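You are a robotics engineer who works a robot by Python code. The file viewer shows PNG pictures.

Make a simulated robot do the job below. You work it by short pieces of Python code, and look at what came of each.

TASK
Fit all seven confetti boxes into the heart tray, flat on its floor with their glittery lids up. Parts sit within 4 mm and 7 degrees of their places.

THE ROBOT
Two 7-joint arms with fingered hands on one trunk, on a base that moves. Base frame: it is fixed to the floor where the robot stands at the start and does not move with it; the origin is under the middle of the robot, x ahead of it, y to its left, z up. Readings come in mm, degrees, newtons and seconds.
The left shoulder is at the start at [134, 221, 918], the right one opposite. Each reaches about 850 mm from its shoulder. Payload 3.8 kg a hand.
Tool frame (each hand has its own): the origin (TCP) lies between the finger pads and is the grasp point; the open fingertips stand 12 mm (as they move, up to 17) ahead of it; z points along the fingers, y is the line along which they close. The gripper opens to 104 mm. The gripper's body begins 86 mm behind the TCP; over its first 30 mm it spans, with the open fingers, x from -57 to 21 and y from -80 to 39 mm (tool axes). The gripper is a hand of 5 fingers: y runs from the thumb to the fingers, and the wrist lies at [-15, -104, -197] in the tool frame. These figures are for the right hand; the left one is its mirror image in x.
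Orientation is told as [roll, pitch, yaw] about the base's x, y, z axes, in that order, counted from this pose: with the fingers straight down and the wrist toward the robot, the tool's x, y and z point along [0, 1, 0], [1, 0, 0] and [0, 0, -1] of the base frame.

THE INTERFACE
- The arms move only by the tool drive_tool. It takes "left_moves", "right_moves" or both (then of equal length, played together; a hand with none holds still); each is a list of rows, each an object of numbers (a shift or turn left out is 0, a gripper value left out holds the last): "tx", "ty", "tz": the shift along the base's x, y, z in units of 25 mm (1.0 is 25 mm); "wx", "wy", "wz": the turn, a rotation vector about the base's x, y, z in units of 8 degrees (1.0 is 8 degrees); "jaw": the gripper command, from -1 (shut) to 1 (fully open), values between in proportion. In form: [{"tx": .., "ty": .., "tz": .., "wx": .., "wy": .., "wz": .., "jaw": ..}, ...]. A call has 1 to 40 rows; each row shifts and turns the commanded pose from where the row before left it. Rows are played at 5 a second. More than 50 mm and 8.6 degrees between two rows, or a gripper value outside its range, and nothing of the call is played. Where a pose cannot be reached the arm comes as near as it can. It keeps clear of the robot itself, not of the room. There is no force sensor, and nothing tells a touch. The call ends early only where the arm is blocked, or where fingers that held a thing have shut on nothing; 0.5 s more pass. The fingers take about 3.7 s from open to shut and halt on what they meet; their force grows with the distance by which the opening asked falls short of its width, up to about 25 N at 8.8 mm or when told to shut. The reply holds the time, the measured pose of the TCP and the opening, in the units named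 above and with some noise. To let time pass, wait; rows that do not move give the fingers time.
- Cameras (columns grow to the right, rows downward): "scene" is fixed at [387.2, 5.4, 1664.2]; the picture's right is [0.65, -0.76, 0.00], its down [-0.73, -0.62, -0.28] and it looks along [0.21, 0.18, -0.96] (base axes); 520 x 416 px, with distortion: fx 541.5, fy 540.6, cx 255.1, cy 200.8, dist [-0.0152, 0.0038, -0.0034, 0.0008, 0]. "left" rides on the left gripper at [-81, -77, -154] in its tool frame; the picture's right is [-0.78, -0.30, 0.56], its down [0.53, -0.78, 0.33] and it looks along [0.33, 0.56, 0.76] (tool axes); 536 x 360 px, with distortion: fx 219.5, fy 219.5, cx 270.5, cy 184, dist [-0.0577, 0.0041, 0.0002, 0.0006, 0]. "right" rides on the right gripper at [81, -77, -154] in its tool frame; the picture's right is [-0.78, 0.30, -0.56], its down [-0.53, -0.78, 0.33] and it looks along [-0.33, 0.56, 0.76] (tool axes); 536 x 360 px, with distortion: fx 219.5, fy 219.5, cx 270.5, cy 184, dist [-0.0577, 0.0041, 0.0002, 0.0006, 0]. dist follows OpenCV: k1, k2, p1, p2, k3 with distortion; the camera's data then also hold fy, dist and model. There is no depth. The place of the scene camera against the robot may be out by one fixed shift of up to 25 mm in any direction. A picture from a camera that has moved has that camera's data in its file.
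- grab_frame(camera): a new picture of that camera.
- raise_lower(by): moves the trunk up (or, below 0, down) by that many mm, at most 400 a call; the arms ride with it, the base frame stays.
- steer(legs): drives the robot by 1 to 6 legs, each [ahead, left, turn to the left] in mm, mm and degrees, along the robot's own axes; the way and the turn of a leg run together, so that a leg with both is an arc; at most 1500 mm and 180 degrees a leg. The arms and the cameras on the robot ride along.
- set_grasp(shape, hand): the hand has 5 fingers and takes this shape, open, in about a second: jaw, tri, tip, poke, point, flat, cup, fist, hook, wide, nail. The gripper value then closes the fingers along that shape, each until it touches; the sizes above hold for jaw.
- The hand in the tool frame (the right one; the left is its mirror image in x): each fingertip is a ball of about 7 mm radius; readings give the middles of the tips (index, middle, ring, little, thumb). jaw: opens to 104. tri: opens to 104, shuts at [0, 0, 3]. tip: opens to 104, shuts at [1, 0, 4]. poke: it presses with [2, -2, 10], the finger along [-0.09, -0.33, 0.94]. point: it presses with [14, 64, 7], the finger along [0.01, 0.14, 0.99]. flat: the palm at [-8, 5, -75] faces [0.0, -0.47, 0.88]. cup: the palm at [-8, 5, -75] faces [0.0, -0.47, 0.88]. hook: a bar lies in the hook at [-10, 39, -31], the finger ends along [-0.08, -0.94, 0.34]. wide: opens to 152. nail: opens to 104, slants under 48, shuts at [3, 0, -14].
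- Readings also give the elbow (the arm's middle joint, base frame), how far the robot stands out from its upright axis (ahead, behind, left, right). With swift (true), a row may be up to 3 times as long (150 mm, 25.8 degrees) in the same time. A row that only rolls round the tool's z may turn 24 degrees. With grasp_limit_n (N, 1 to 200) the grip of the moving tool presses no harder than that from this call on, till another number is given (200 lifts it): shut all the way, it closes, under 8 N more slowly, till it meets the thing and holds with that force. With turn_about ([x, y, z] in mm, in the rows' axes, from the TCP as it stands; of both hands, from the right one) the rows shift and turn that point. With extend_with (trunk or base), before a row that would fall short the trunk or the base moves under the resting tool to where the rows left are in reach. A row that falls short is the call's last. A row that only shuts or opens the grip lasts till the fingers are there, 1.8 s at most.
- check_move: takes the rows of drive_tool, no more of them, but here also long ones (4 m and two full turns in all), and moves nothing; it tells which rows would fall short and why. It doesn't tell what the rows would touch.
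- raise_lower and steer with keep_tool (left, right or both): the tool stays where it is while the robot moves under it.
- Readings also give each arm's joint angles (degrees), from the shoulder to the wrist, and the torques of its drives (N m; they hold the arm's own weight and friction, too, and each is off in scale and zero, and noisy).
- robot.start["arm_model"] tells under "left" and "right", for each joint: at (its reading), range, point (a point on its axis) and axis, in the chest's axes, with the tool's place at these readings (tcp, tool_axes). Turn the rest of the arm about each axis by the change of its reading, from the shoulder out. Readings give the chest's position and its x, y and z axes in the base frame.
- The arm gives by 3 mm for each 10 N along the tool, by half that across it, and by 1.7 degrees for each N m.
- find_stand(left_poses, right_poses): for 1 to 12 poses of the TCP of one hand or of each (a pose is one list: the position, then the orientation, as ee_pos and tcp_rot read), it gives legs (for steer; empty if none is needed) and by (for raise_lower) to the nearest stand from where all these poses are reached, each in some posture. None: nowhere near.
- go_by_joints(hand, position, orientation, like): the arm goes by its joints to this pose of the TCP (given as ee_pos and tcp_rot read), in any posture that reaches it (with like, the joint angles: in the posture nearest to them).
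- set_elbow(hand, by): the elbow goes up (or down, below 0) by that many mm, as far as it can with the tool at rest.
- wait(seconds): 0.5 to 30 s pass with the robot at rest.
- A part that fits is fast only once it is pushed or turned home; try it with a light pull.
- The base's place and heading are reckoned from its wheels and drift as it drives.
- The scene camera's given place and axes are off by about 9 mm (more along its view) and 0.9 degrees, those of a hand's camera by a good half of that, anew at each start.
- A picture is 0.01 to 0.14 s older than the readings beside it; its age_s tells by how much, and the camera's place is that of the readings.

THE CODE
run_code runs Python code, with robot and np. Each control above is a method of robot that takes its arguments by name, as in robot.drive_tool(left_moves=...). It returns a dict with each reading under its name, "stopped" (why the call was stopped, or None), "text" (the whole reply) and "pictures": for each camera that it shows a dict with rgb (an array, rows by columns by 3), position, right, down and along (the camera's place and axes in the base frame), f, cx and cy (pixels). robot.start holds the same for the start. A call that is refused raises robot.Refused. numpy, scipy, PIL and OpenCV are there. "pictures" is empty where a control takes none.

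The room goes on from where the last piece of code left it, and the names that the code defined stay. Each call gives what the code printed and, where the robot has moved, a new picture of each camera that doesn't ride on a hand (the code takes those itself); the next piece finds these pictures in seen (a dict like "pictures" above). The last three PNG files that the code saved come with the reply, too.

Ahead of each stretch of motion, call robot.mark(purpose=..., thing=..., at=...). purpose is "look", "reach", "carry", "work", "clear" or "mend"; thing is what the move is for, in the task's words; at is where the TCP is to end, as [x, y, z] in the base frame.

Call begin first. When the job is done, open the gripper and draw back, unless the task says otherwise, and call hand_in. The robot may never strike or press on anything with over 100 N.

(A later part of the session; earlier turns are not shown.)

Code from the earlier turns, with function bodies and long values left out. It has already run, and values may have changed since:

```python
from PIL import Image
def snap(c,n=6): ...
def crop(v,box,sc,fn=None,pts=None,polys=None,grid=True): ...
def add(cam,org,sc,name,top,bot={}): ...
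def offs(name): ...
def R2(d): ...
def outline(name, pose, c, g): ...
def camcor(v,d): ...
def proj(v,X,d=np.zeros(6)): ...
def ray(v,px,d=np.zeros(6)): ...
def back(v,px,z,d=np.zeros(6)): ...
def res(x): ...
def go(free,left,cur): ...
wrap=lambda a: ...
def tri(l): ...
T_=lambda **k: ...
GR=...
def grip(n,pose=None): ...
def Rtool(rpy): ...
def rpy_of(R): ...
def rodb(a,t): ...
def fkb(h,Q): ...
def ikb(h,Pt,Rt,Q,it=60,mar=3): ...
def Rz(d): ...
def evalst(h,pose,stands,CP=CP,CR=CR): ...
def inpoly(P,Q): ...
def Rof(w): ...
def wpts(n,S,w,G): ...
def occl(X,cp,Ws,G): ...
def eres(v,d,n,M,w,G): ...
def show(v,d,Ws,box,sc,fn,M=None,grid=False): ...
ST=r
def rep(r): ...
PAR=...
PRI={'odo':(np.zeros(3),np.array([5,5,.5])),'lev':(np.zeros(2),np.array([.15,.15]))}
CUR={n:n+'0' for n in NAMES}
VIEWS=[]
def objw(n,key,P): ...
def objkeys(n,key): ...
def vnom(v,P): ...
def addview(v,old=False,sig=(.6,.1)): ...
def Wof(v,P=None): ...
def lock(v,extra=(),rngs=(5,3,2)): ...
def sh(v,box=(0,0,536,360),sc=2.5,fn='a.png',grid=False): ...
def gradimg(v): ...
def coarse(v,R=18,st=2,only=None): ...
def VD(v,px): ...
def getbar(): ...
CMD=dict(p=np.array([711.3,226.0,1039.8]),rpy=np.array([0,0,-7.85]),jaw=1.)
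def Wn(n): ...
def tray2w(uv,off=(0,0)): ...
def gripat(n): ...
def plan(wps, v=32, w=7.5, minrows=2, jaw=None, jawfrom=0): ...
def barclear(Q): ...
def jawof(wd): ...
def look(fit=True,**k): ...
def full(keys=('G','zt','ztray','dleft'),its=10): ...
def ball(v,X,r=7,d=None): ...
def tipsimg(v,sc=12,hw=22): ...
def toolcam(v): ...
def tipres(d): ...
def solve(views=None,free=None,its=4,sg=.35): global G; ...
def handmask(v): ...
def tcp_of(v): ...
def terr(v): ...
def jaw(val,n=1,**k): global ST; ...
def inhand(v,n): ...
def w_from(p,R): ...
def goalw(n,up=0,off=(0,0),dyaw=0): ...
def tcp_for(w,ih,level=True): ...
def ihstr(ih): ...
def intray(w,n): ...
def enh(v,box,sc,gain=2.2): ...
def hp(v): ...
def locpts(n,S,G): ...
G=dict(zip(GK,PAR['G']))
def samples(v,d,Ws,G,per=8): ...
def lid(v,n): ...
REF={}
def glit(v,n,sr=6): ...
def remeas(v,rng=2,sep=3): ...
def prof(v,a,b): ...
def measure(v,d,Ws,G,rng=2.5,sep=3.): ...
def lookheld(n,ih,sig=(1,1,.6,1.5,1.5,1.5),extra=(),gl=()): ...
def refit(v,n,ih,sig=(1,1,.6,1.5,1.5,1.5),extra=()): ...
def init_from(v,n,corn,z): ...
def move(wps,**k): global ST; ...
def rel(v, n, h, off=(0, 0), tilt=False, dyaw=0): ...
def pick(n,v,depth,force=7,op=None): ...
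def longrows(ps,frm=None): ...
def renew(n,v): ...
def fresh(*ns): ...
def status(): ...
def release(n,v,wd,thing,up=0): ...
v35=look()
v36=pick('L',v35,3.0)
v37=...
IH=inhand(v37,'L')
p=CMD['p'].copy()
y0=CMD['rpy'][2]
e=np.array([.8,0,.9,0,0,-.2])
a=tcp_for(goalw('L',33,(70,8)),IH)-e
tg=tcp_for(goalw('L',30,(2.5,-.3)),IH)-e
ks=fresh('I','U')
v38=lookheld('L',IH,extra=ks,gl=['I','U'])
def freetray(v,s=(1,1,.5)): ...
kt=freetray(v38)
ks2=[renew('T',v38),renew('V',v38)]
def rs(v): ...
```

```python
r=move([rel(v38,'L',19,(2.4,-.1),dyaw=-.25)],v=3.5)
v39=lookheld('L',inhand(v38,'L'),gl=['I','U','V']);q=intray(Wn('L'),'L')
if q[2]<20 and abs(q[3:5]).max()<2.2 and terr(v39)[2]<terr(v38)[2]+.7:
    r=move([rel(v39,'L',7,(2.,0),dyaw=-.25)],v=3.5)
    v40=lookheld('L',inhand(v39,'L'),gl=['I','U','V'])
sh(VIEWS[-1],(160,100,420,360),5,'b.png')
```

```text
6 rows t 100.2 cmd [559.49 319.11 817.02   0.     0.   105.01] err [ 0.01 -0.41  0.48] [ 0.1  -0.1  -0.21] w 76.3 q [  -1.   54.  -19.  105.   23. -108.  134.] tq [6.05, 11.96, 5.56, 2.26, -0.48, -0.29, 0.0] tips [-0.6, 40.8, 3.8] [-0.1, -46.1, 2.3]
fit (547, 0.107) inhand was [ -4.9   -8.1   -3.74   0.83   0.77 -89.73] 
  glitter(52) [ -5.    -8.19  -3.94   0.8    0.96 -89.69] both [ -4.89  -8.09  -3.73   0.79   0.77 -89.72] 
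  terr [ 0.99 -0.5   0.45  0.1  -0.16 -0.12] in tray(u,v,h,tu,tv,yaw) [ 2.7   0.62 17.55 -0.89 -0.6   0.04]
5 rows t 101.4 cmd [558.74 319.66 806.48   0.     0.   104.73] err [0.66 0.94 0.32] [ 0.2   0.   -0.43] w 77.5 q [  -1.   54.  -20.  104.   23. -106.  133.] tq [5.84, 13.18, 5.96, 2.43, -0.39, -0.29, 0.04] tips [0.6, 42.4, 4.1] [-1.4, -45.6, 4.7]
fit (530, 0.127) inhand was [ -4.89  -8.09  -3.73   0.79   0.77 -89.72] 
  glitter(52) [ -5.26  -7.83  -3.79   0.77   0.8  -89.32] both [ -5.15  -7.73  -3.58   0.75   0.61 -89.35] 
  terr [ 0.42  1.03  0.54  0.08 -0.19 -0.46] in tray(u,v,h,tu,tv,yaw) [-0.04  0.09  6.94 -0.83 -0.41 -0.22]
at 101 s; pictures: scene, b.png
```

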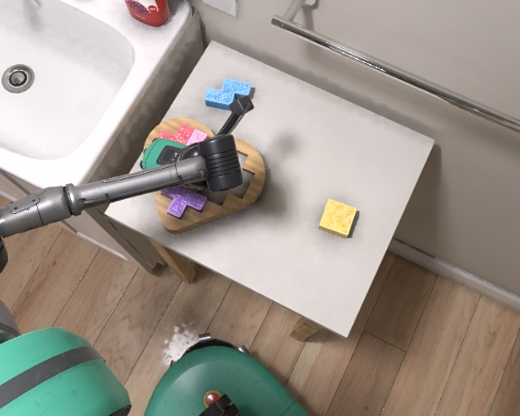

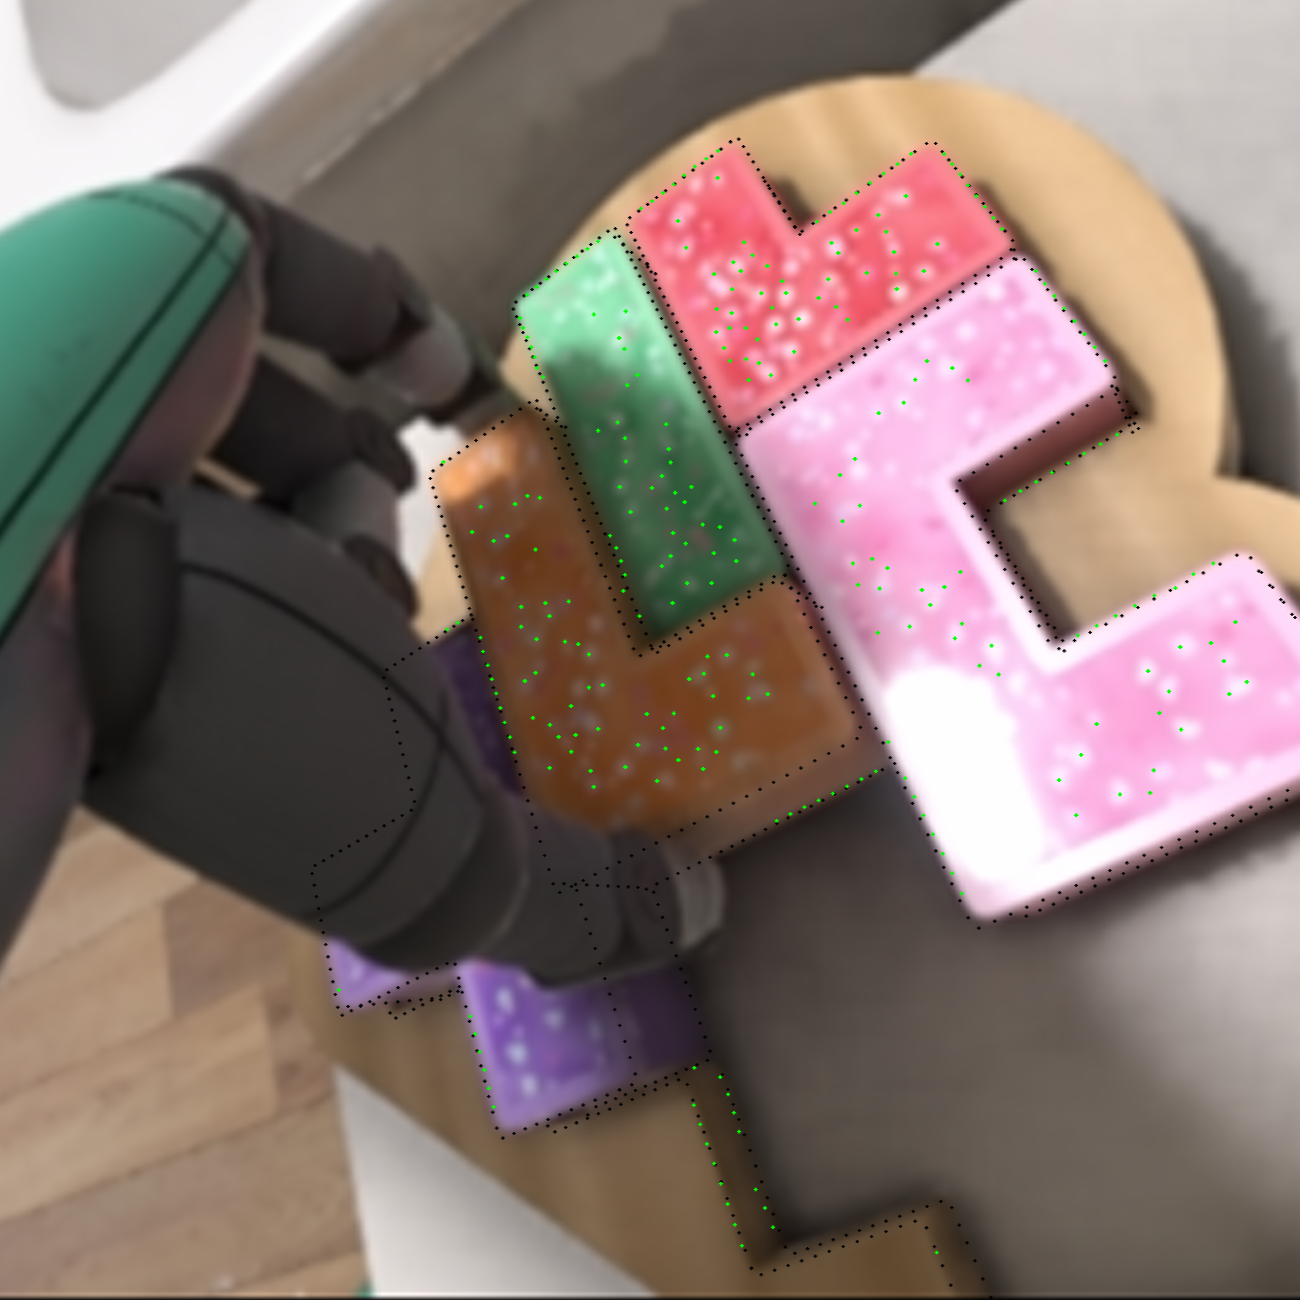

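```python
r=move([rel(v40,'L',3,(-1.1,.1),dyaw=-.22),rel(v40,'L',.7,(-1.2,.1),dyaw=-.22)],v=3.5)
v41=lookheld('L',inhand(v40,'L'),gl=['I','U','V']);q=intray(Wn('L'),'L')
if q[2]<2 and q[0]<-.4:
    up=terr(v41)[2]-terr(v40)[2]
    v42=release('L',v41,90,'orange L confetti box',up if up>.6 else 0)
sh(VIEWS[-1],(160,100,420,360),5,'b.png')
```

```text
4 rows t 102.5 cmd [558.45 320.78 800.24   0.     0.   104.73] err [1.15 0.72 1.66] [ 0.2  -0.1  -0.43] w 77.5 q [  -1.   53.  -20.  102.   22. -106.  133.] tq [6.38, 11.46, 5.13, 2.21, -0.41, -0.31, -0.04] tips [0.6, 42.4, 4.1] [-1.4, -45.6, 4.7]
fit (498, 0.14) inhand was [ -5.15  -7.73  -3.58   0.75   0.61 -89.35] 
  glitter(52) [ -5.12  -7.78  -3.76   0.58   0.73 -89.24] both [ -5.02  -7.69  -3.58   0.61   0.56 -89.26] 
  terr [ 1.41  0.34  1.57  0.05 -0.08 -0.42] in tray(u,v,h,tu,tv,yaw) [-0.3   0.82  1.75 -0.67 -0.47 -0.08]
at 102 s; pictures: scene, b.png
```

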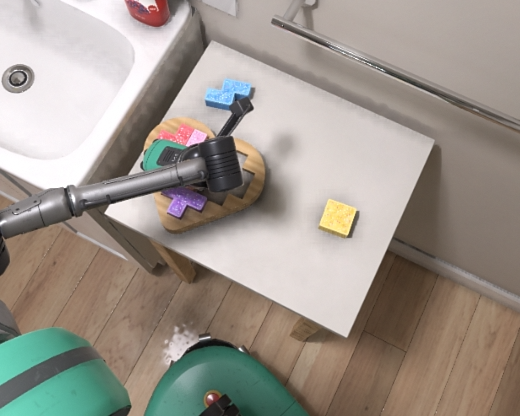

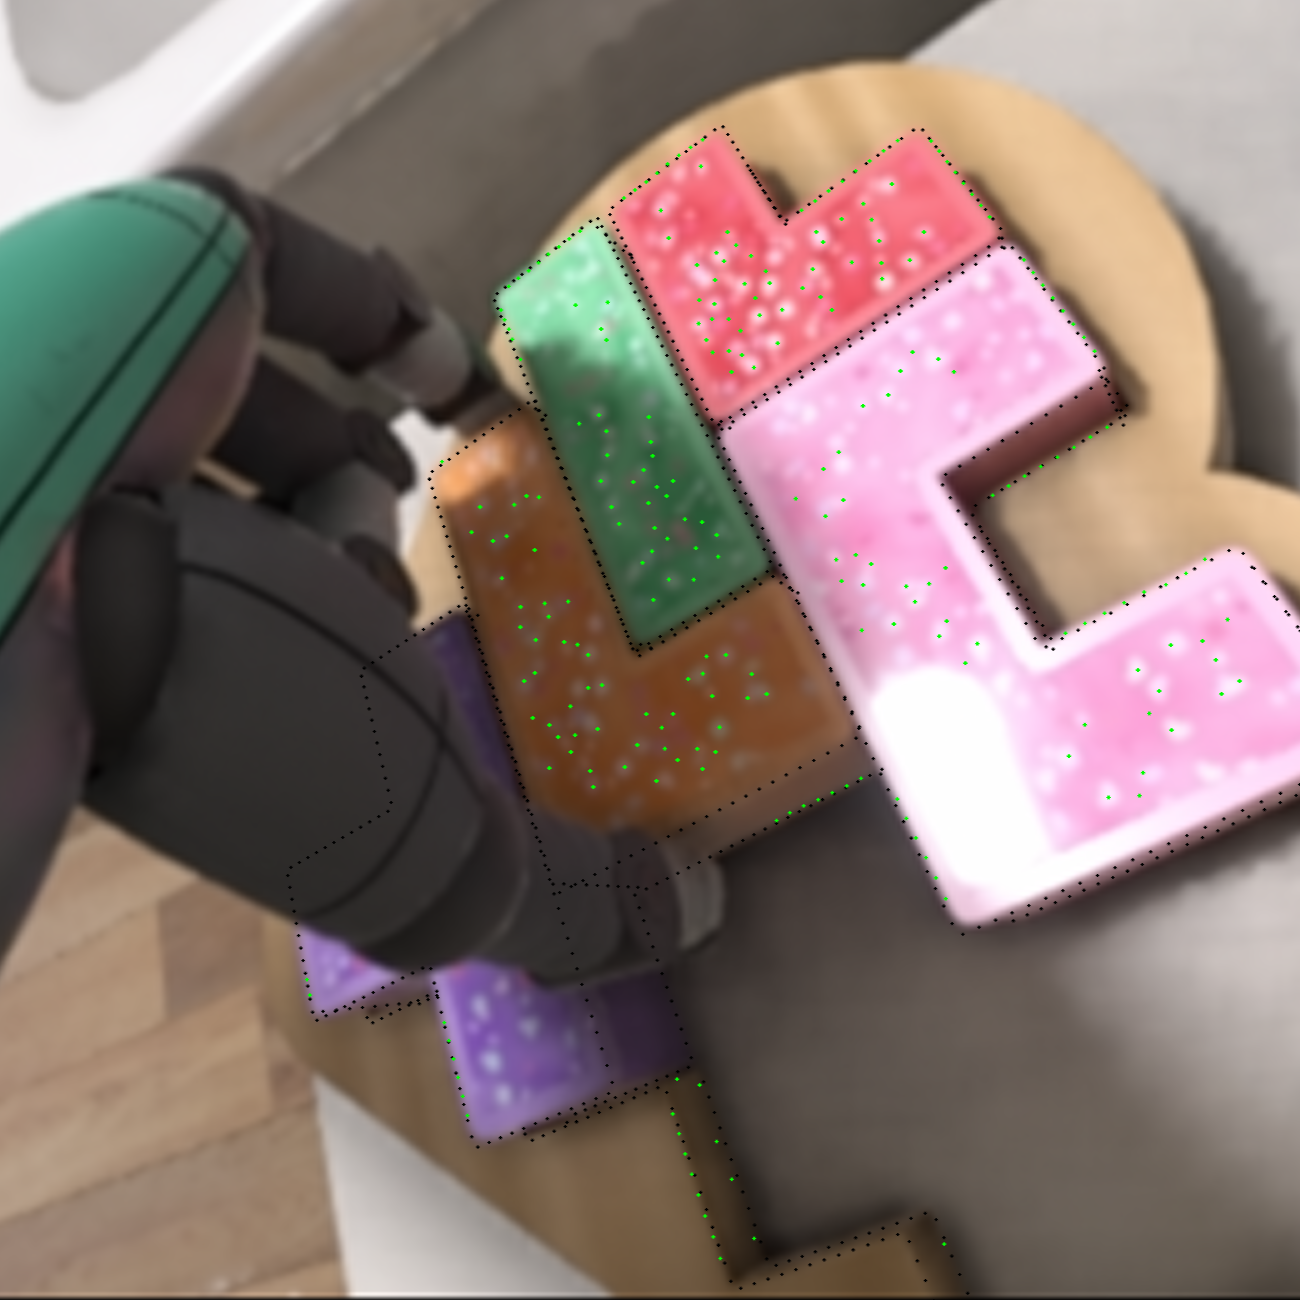

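```python
v42=release('L',v41,90,'orange L confetti box',.7)
sh(v42,(160,100,420,360),5,'b.png')
```

```text
2 rows t 104.2 cmd [558.45 320.78 800.94   0.     0.   104.73] err [0.55 0.02 1.36] [ 0.2   0.   -0.43] w 90.9 q [  -1.   53.  -20.  103.   22. -106.  133.] tq [6.22, 12.37, 5.54, 2.33, -0.42, -0.34, 0.0] tips [0.3, 52.2, 4.1] [-0.2, -52.1, 3.0]
((284, 0.141), array([-0.37, -0.55,  0.98,  0.26, -0.02, -0.04])) placed [ 0.51 -0.2   0.    0.    0.   -0.18]
free fit [ 0.45 -0.16  0.03  0.07  0.16 -0.21]
at 104 s; pictures: scene, b.png
```

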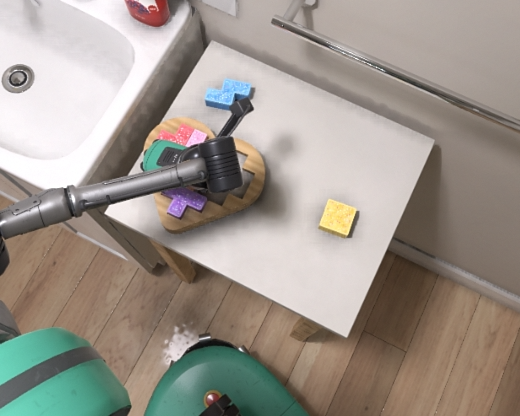

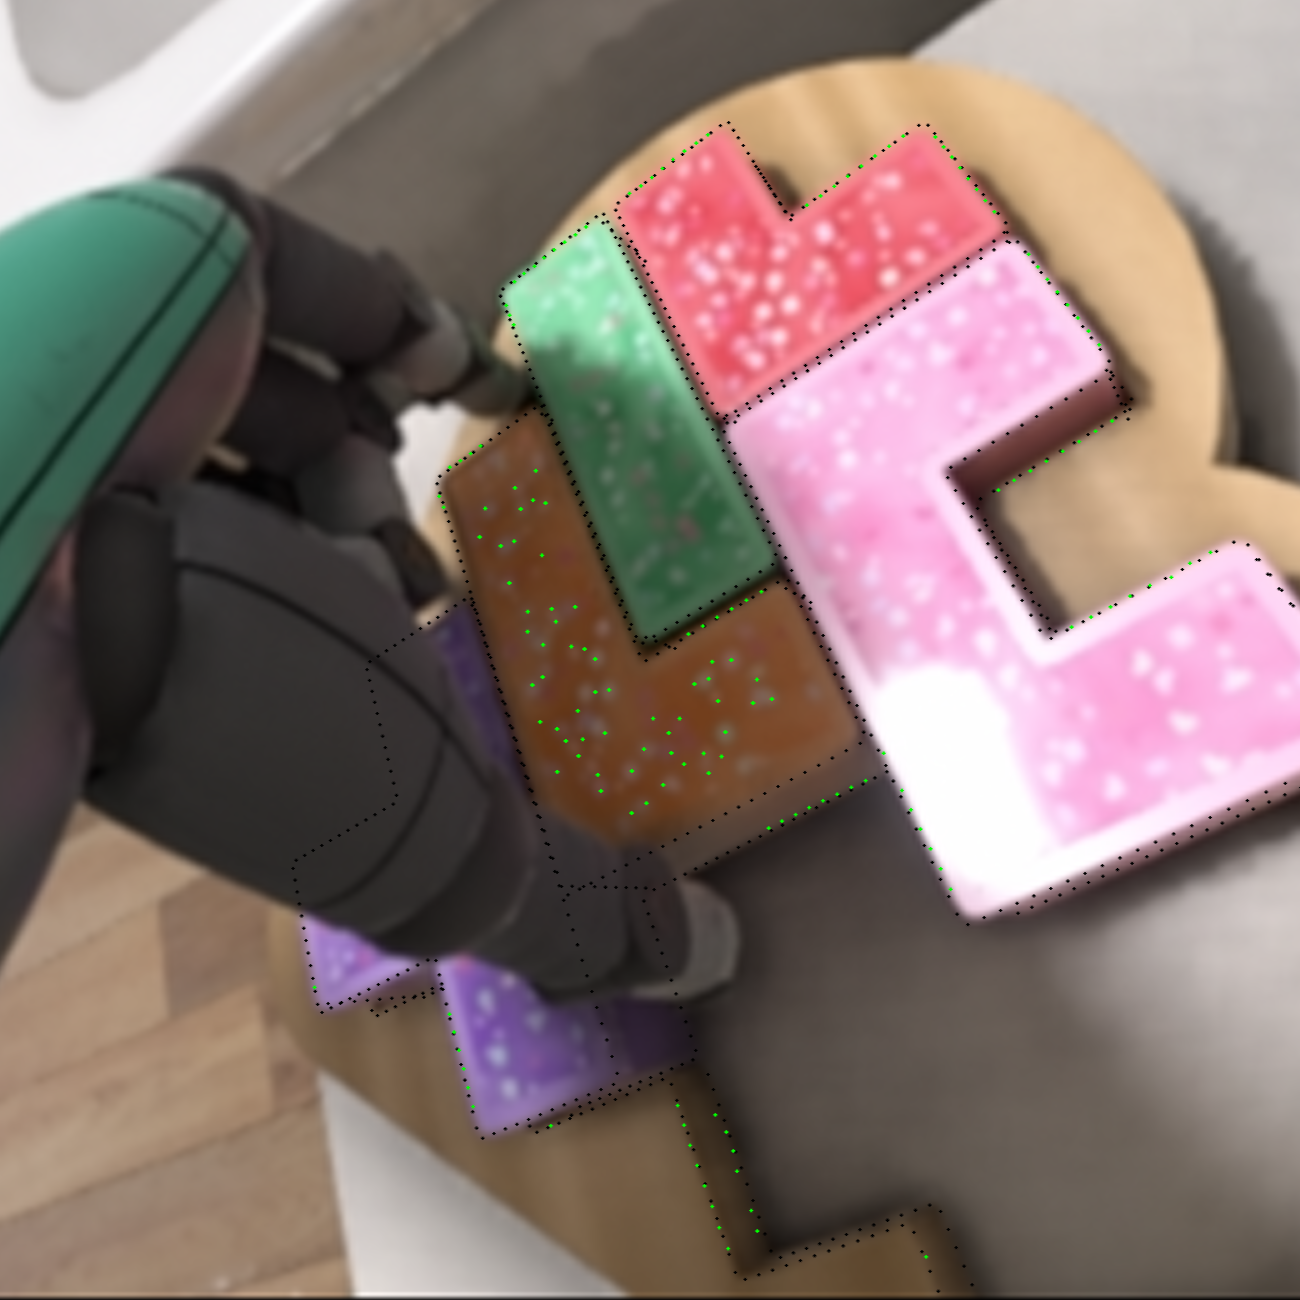

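```python
ud=np.r_[R2(Wn('tray')[5])[:,0],0];p=CMD['p'].copy();rp=CMD['rpy'].copy()
robot.mark(purpose='work',thing='orange L confetti box',at=(p-5.6*ud).tolist())
r=move([np.r_[p-5.6*ud+[0,0,1],rp]],v=3)
ks=fresh('L');PRI[ks[0]]=(PAR[ks[0]].copy(),np.array([2,2,1.]));v43=look(False);v43['gl']=['L','I','U','V'];print(lock(v43,extra=ks,rngs=(3,2,2)));status()
GR['O']=((5.46,3),90,50)
g,yw=gripat('O');p=CMD['p'].copy()
robot.mark(purpose='reach',thing='yellow square confetti box',at=(g-[0,0,2.5]).tolist())
wps=[np.r_[p+3.5*ud+[0,0,22],rp],np.r_[p+[15,-40,40],0,0,rp[2]-14],np.r_[g+[-12,28,38],0,0,yw+8],np.r_[g+[0,0,19],0,0,yw]]
r=move(wps,v=28,jaw=jawof(66),jawfrom=4)
v44=look();print(terr(v44));REF['O']=v44
sh(v44)
```

```text
4 rows t 105.2 cmd [556.99 326.19 801.94   0.     0.   104.73] err [ 1.01 -1.09  1.46] [ 0.2   0.   -0.43] w 90.9 q [  -2.   54.  -19.  103.   23. -105.  133.] tq [5.76, 12.89, 5.75, 2.18, -0.37, -0.31, -0.05] tips [0.3, 52.2, 4.1] [-0.3, -53.3, 3.0]
((528, 0.163), array([-1.12, -0.23, -0.46,  0.21, -0.01, -0.02]))
T [-0.39 -0.03 -0.4 ]; I [-1.67 -0.15 -0.02]; L [-0.9   0.16 -0.3 ]; U [-0.22  0.16 -0.98]; V [-0.8   1.4  -0.63]; 
15 rows t 108.7 cmd [687.53  53.06 804.81   0.     0.    19.35] err [-0.43 -0.16  0.29] [ 0.   -0.1  -0.25] w 64.9 q [ 27.  39. -52. 100.   6. -76.  79.] tq [9.38, 4.16, 5.92, 3.39, -0.63, 0.07, 0.05] tips [0.5, 40.7, 3.5] [-0.2, -40.8, 2.8]
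lock ((78, 0.071), array([ 0.67, -0.68, -0.47,  0.34,  0.02,  0.2 ]))
[ 0.18 -0.33  0.01  0.1  -0.11 -0.02]
at 109 s; pictures: scene, a.png
```

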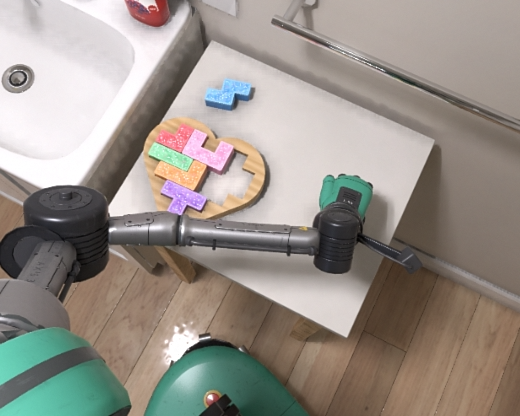

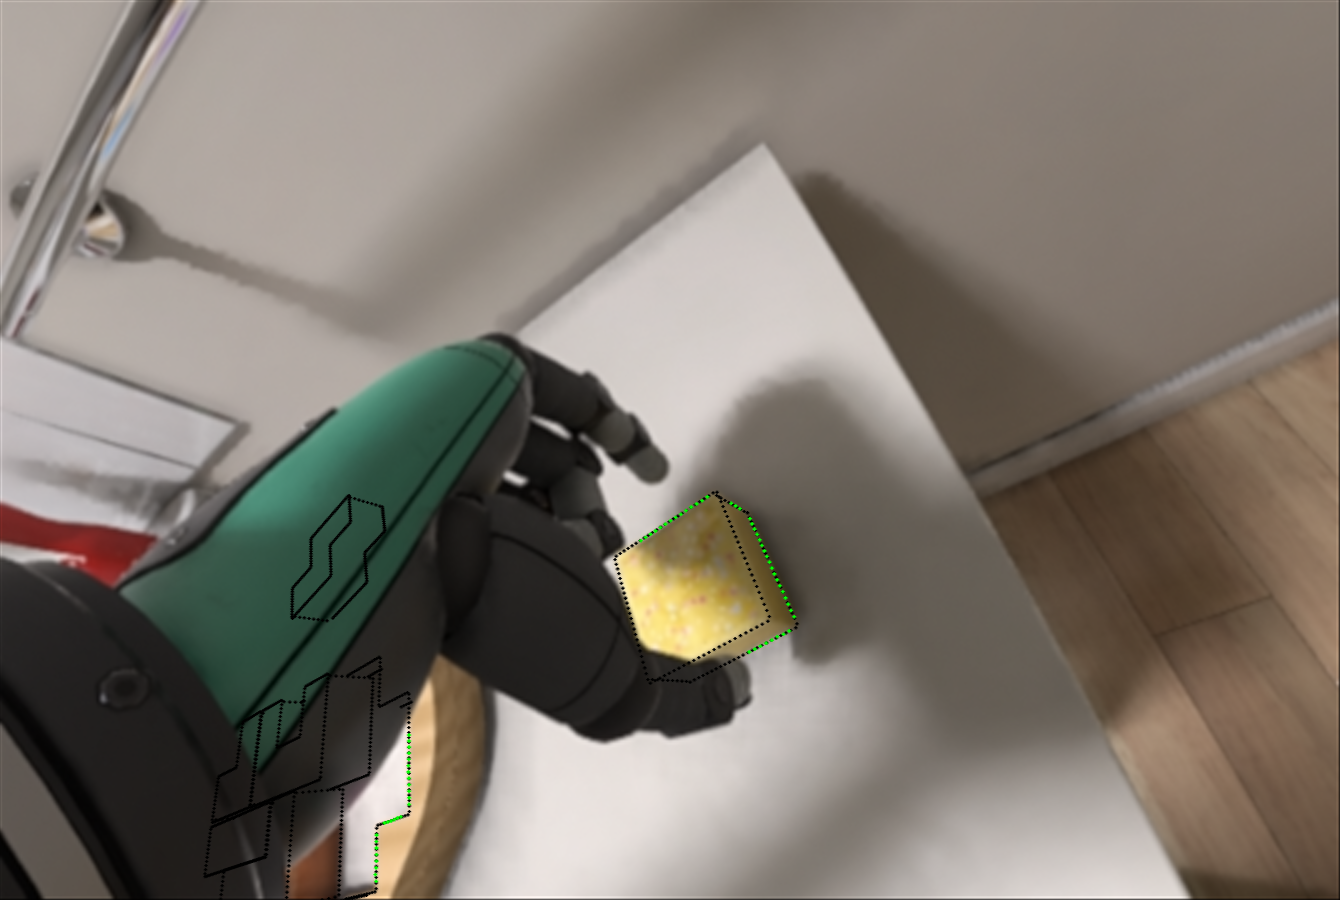

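```python
vs1=snap('scene',8)
full(('G','zt','O0','dleft'),6);status();print(terr(v44))
GR['O']=((5.43,3),90,50)
v45=pick('O',v44,2.8)
IH=inhand(v45,'O');p=CMD['p'].copy();y0=CMD['rpy'][2]
sh(v45,(220,140,380,310),7,'a.png',True)
if abs(ihstr(IH)[3:5]).max()<2.5 and ST['left_gripper_width']>40:
    robot.mark(purpose='carry',thing='yellow square confetti box',at=tcp_for(goalw('O'),IH)[:3].tolist())
    r=move([np.r_[p+[0,1,14],0,0,y0],np.r_[p+[-6,14,32],0,0,y0]],v=10)
    v46=lookheld('O',IH);sh(v46,(220,140,380,310),7,'b.png',True)
```

```text
17345 0.089
G [26.03 25.4  11.84 -0.48 -0.04 -0.82  0.58  0.51  0.53 -0.67] [0.02 0.04 0.05 0.01 0.03 0.02 0.02 0.03 0.03 0.02]
zt [785.78] [0.15]
O0 [683.61  64.43 -70.66] [0.19 0.18 0.08]
dleft [-1.35  4.13  6.7  -0.34 -0.18 -0.08] [0.14 0.16 0.2  0.03 0.02 0.03]
T [-0.45  0.36 -0.24]; I [-1.77  0.26 -0.05]; L [-1.05  0.41 -0.37]; U [-0.31  0.42 -0.97]; V [-0.88  1.65 -0.77]; 
[-0.   -0.37  0.49 -0.14 -0.05 -0.16]
5 rows t 110.0 cmd [687.32  54.24 782.5    0.     0.    19.5 ] err [0.68 0.76 1.2 ] [ 0.   0.  -0.4] w 64.9 q [ 26.  38. -53.  96.   5. -73.  79.] tq [9.22, 5.1, 5.44, 3.35, -0.59, 0.19, 0.05] tips [0.5, 40.7, 3.5] [-0.2, -40.8, 2.8]
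jaw None 111.5 [688.1, 55.2, 784.1] [0.0, -0.1, 19.1] w 46.1 [0.3, 28.2, 3.7] [-0.1, -33.5, 3.0]
fit (117, 0.077) inhand was [ 11.19   0.    -2.8    0.     0.   -90.  ] 
  glitter(42) [ 10.79  -1.    -2.16   0.1    0.03 -89.91] both [ 10.71  -1.06  -2.26  -0.1   -0.02 -89.95] 
  terr [ 1.03 -0.17  0.89 -0.12 -0.07 -0.27] in tray(u,v,h,tu,tv,yaw) [213.91  41.49 -17.91   0.1   -0.21   3.99]
6 rows t 113.2 cmd [681.32  68.24 814.5    0.     0.    19.5 ] err [ 0.78  1.06 -0.1 ] [ 0.  -0.1 -0.4] w 45.3 q [ 26.  43. -52. 103.   8. -76.  79.] tq [8.99, 5.74, 6.23, 3.29, -0.49, 0.1, -0.05] tips [0.3, 28.2, 3.7] [-0.1, -33.5, 3.0]
fit (143, 0.1) inhand was [ 10.71  -1.06  -2.26  -0.1   -0.02 -89.95] 
  glitter(40) [ 10.98  -0.98  -1.89  -1.22   0.07 -90.43] both [ 10.79  -1.13  -2.15  -1.67   0.15 -90.5 ] 
  terr [ 0.7   0.03 -0.2  -0.09  0.   -0.25] in tray(u,v,h,tu,tv,yaw) [199.17  39.    12.91  -0.03  -1.77   3.45]
at 113 s; pictures: scene, a.png, b.png
```

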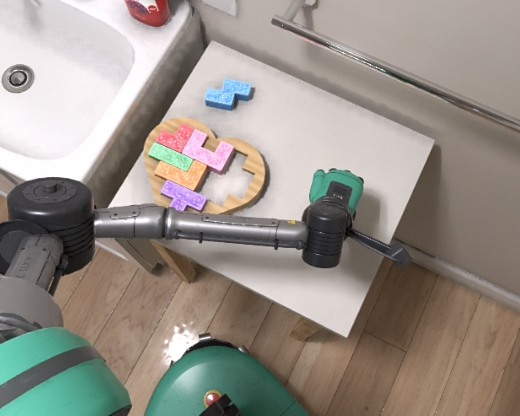

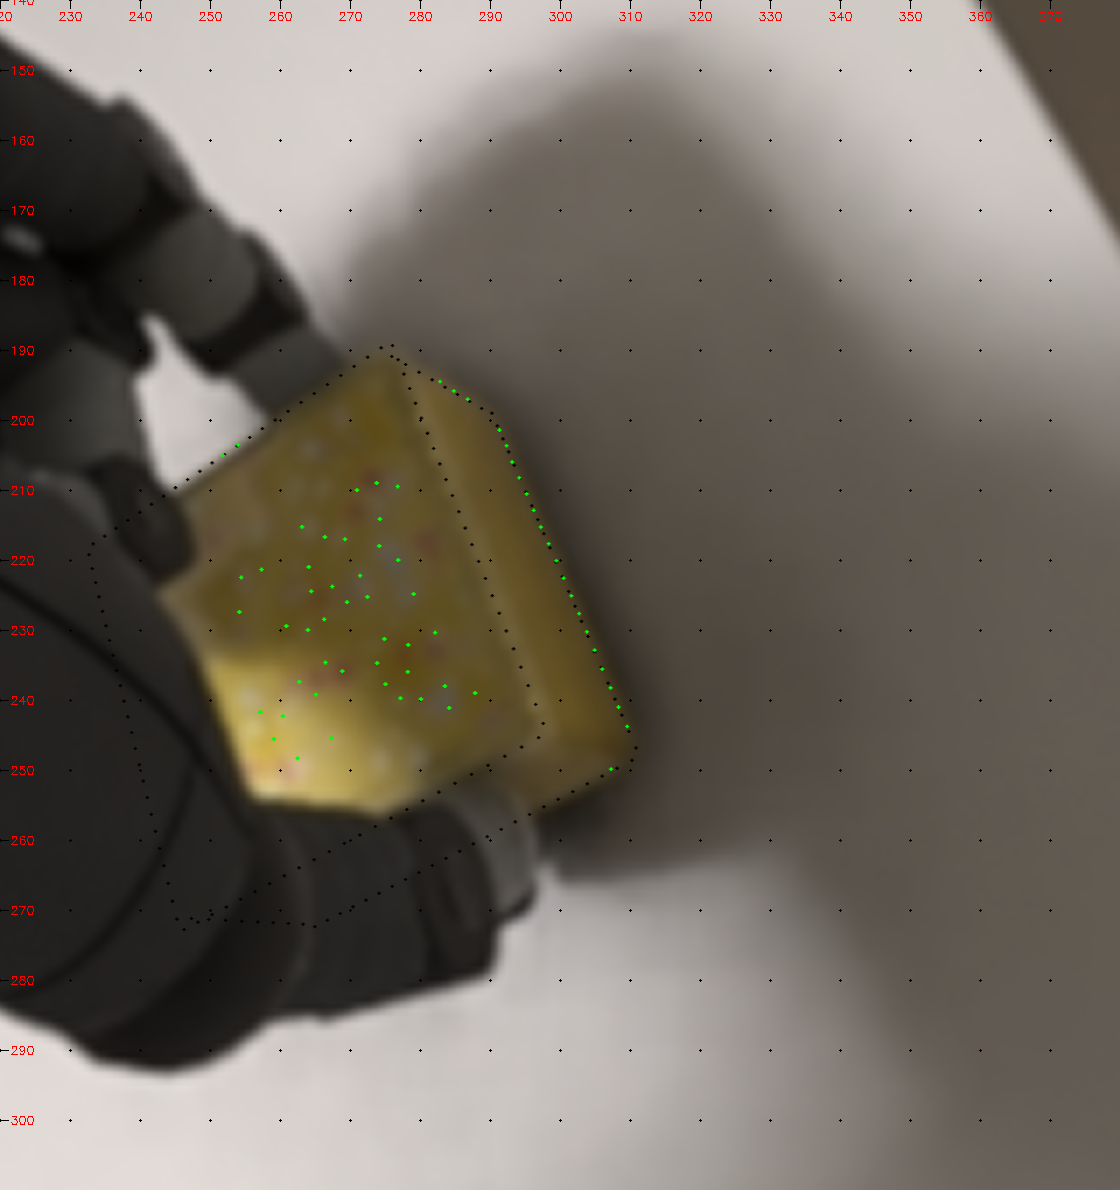

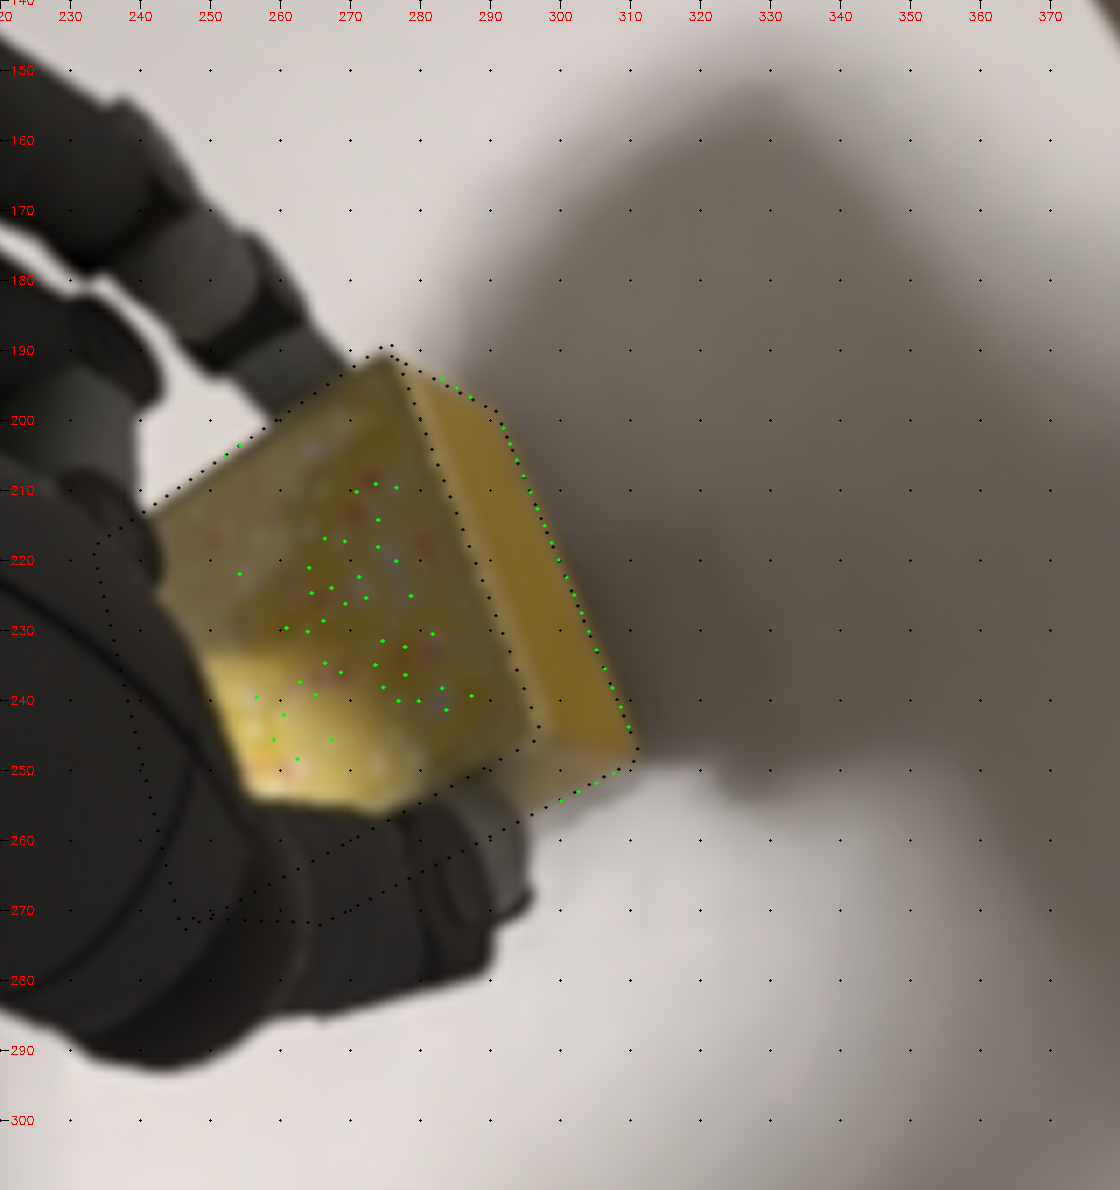

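```python
kt=freetray(None);ks=fresh('T','I','L','U','V');addview(vs1);vs1['objs'].pop('O')
for k in range(2): remeas(vs1,1.5,2.5);solve([vs1],[kt]+ks,8)
print(PAR[kt]-PAR['tray0']);status()
IH=inhand(v46,'O')
e=np.array([.5,0,.6,0,0,-.2]);a=tcp_for(goalw('O',32,(60,6)),IH)-e;tg=tcp_for(goalw('O',30,(3,0)),IH)-e
r=move([a,tg],v=18)
v47=lookheld('O',IH,sig=(1,1,.8,3,3,1.5),gl=['T','U','L']);
solve([vs1,v47],[kt,v47['key']]+ks,8);refit(v47,'O',IH,sig=(1,1,.8,3,3,1.5));status();rs(v47)
sh(v47,(160,100,420,360),5,'b.png')
```

```text
[-0.33 -0.21  0.08]
T [ 0.72 -0.06 -0.51]; I [-0.45 -0.51  0.11]; L [-0.73 -0.12  0.41]; U [-0.29  0.11 -0.05]; V [-0.57  0.9  -0.34]; 
13 rows t 116.2 cmd [591.48 247.48 830.77   0.     0.    15.59] err [ 0.92 -0.48  0.93] [0.   0.3  0.01] w 45.3 q [  3.  86. -44. 121.  15. -49.  94.] tq [6.04, 13.64, 6.03, 0.96, -0.48, 0.05, -0.03] tips [0.3, 28.2, 3.7] [-1.2, -33.3, 2.8]
fit (282, 0.149) inhand was [ 10.79  -1.13  -2.15  -1.67   0.15 -90.5 ] 
  glitter(39) [ 10.42  -1.11  -1.86  -1.7   -0.2  -89.59] both [ 10.33  -1.22  -1.97  -2.01   0.01 -89.52] 
  terr [ 0.82 -1.03  0.36  0.24  0.16 -0.1 ] in tray(u,v,h,tu,tv,yaw) [ 4.59 -0.06 29.63 -0.16 -1.77  1.08]
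fit (282, 0.106) inhand was [ 10.79  -1.13  -2.15  -1.67   0.15 -90.5 ] 
  glitter(39) [ 10.42  -1.11  -1.86  -1.7   -0.2  -89.59] both [ 10.33  -1.22  -1.98  -2.01   0.01 -89.52] 
  terr [ 0.67 -1.32  0.88  0.23  0.24 -0.05] in tray(u,v,h,tu,tv,yaw) [ 4.62 -0.24 30.15 -0.24 -1.78  0.96]
T [ 0.03 -0.12 -0.03]; I [-0.81 -0.12  0.02]; L [-0.95  0.17  0.33]; U [-0.36  0.34 -0.22]; V [-0.64  1.31 -0.52]; 
{'tray': (78, 0, 0.08), 'S': (9, 0, 0.04), 'T': (86, 36, 0.12), 'I': (5, 0, 0.09), 'L': (4, 0, 0.16), 'O': (100, 38, 0.14)}
at 116 s; pictures: scene, b.png
```

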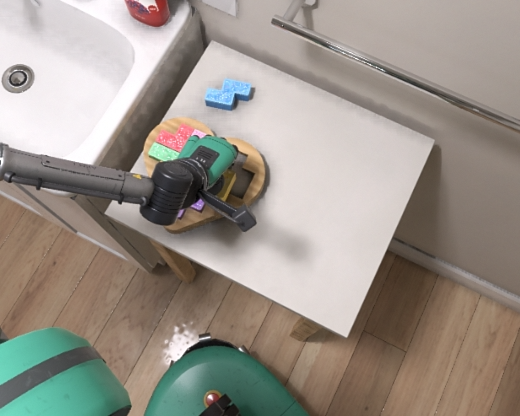

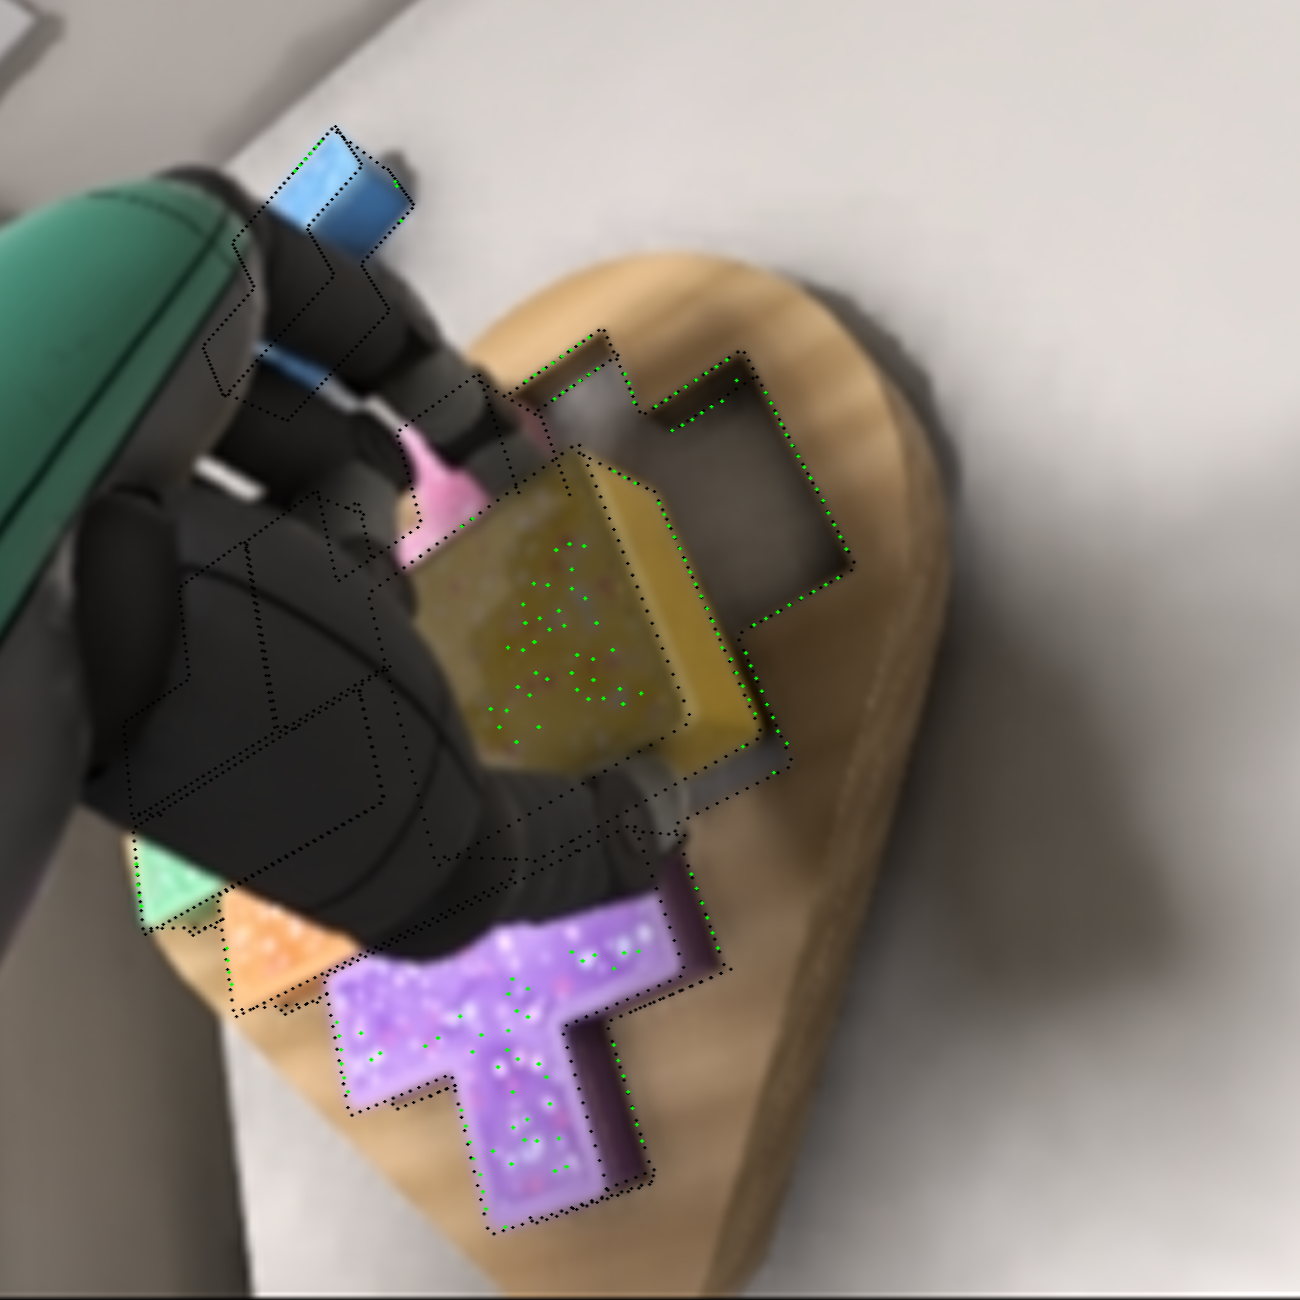

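```python
r=move([rel(v47,'O',28.3,(2.2,.1),tilt=True),rel(v47,'O',21,(.4,.1),tilt=True),rel(v47,'O',15,(0,.1),tilt=True)],v=3.5,w=1.2)
v48=lookheld('O',inhand(v47,'O'),gl=['T']);q=intray(Wn('O'),'O')
if q[2]<16 and abs(q[3:5]).max()<1.5 and -1.6<q[0]<.8 and abs(q[1])<.9:
    r=move([rel(v48,'O',13,(-.3,.1)),rel(v48,'O',7,(-.3,.1))],v=3.5)
    v49=lookheld('O',inhand(v48,'O'),gl=['T'])
sh(VIEWS[-1],(160,100,420,360),5,'b.png')
```

```text
8 rows t 118.1 cmd [590.55 251.24 815.32   1.78  -0.26  14.63] err [1.75 1.66 1.48] [-0.08  0.06 -0.23] w 45.2 q [  2.  84. -45. 119.  12. -50.  92.] tq [5.65, 13.95, 5.8, 1.17, -0.52, -0.03, 0.06] tips [0.3, 28.2, 3.7] [0.6, -32.7, 3.1]
fit (299, 0.107) inhand was [ 10.33  -1.22  -1.98  -2.01   0.01 -89.52] 
  glitter(40) [ 11.15  -0.86  -1.86  -1.29  -0.17 -90.95] both [ 11.05  -0.95  -1.98  -1.58  -0.14 -90.95] 
  terr [ 0.97 -0.42  0.51  0.16  0.05 -0.13] in tray(u,v,h,tu,tv,yaw) [-1.68  1.07 14.64  0.35  0.35 -1.52]
at 118 s; pictures: scene, b.png
```

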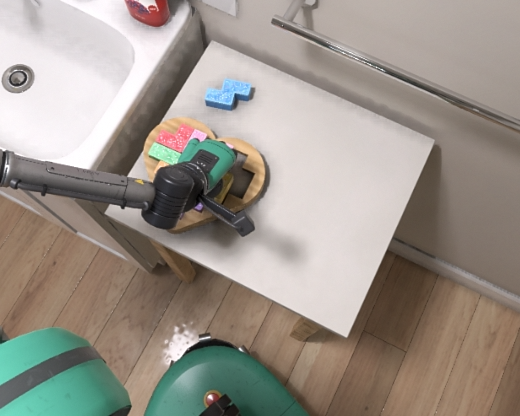

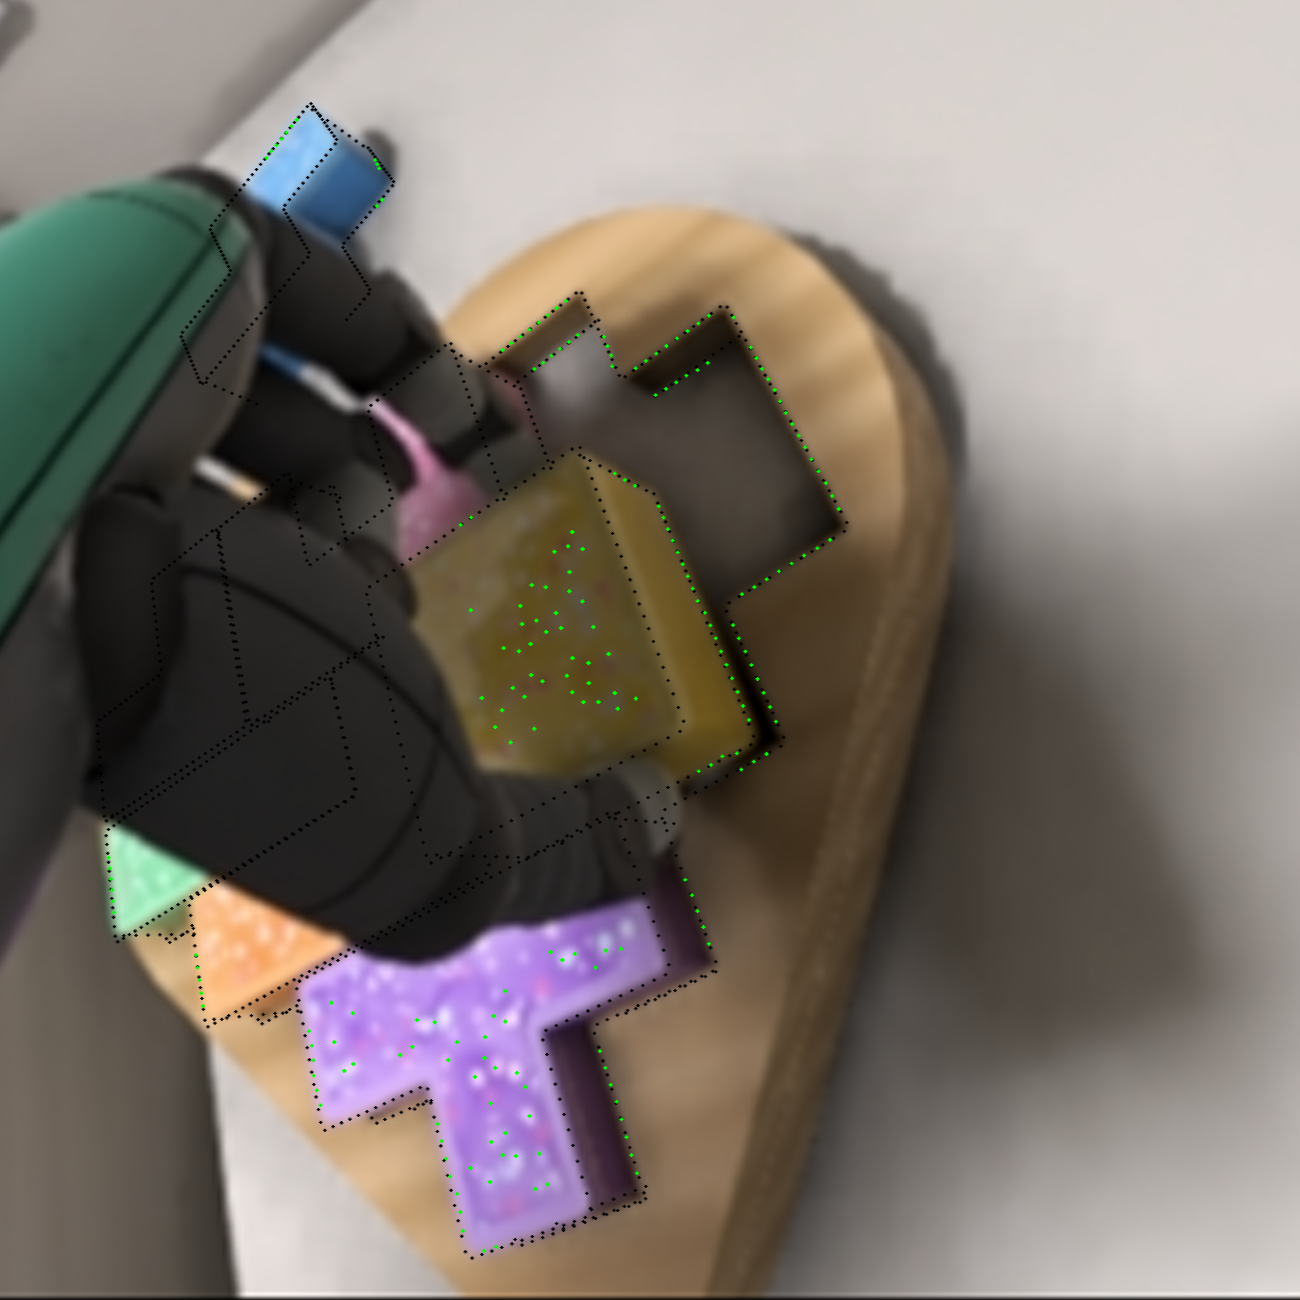

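```python
r=move([rel(v48,'O',9,(-.9,.4),dyaw=-.5),rel(v48,'O',.5,(-.7,-.1),dyaw=-.3)],v=3.5)
v49=lookheld('O',inhand(v48,'O'),gl=['T']);q=intray(Wn('O'),'O')
if q[2]<1.8 and q[0]<.1 and q[1]<.5:
    up=terr(v49)[2]-terr(v48)[2]
    v50=release('O',v49,63,'yellow square confetti box',up if up>.7 else 0)
sh(VIEWS[-1],(160,100,420,360),5,'b.png')
```

```text
6 rows t 119.8 cmd [589.9  250.07 801.18   1.78  -0.26  15.85] err [1.2  0.83 1.52] [0.22 0.06 0.05] w 45.2 q [  2.  81. -45. 117.  10. -50.  93.] tq [5.91, 13.31, 5.72, 1.36, -0.38, 0.05, -0.05] tips [0.3, 28.2, 3.7] [0.2, -33.5, 3.0]
fit (280, 0.146) inhand was [ 11.05  -0.95  -1.98  -1.58  -0.14 -90.95] 
  glitter(43) [ 10.6   -0.85  -1.79  -1.37  -0.11 -90.  ] both [ 10.79  -0.72  -1.55  -1.    -0.21 -89.89] 
  terr [ 0.94  0.07  0.29  0.13  0.06 -0.1 ] in tray(u,v,h,tu,tv,yaw) [-1.18  0.25 -0.16  0.4   0.92  0.79]
jaw None 121.3 [591.1, 250.9, 802.9] [2.0, -0.2, 15.9] w 64.9 [-0.2, 37.1, 3.5] [0.3, -40.1, 2.9]
((220, 0.121), array([-0.24, -0.42, -0.49, -0.04, -0.12, -0.08])) placed [-0.33 -0.77  0.    0.    0.    1.12]
free fit [-0.87 -0.07 -0.89  0.54  0.03  0.95]
at 121 s; pictures: scene, b.png
```

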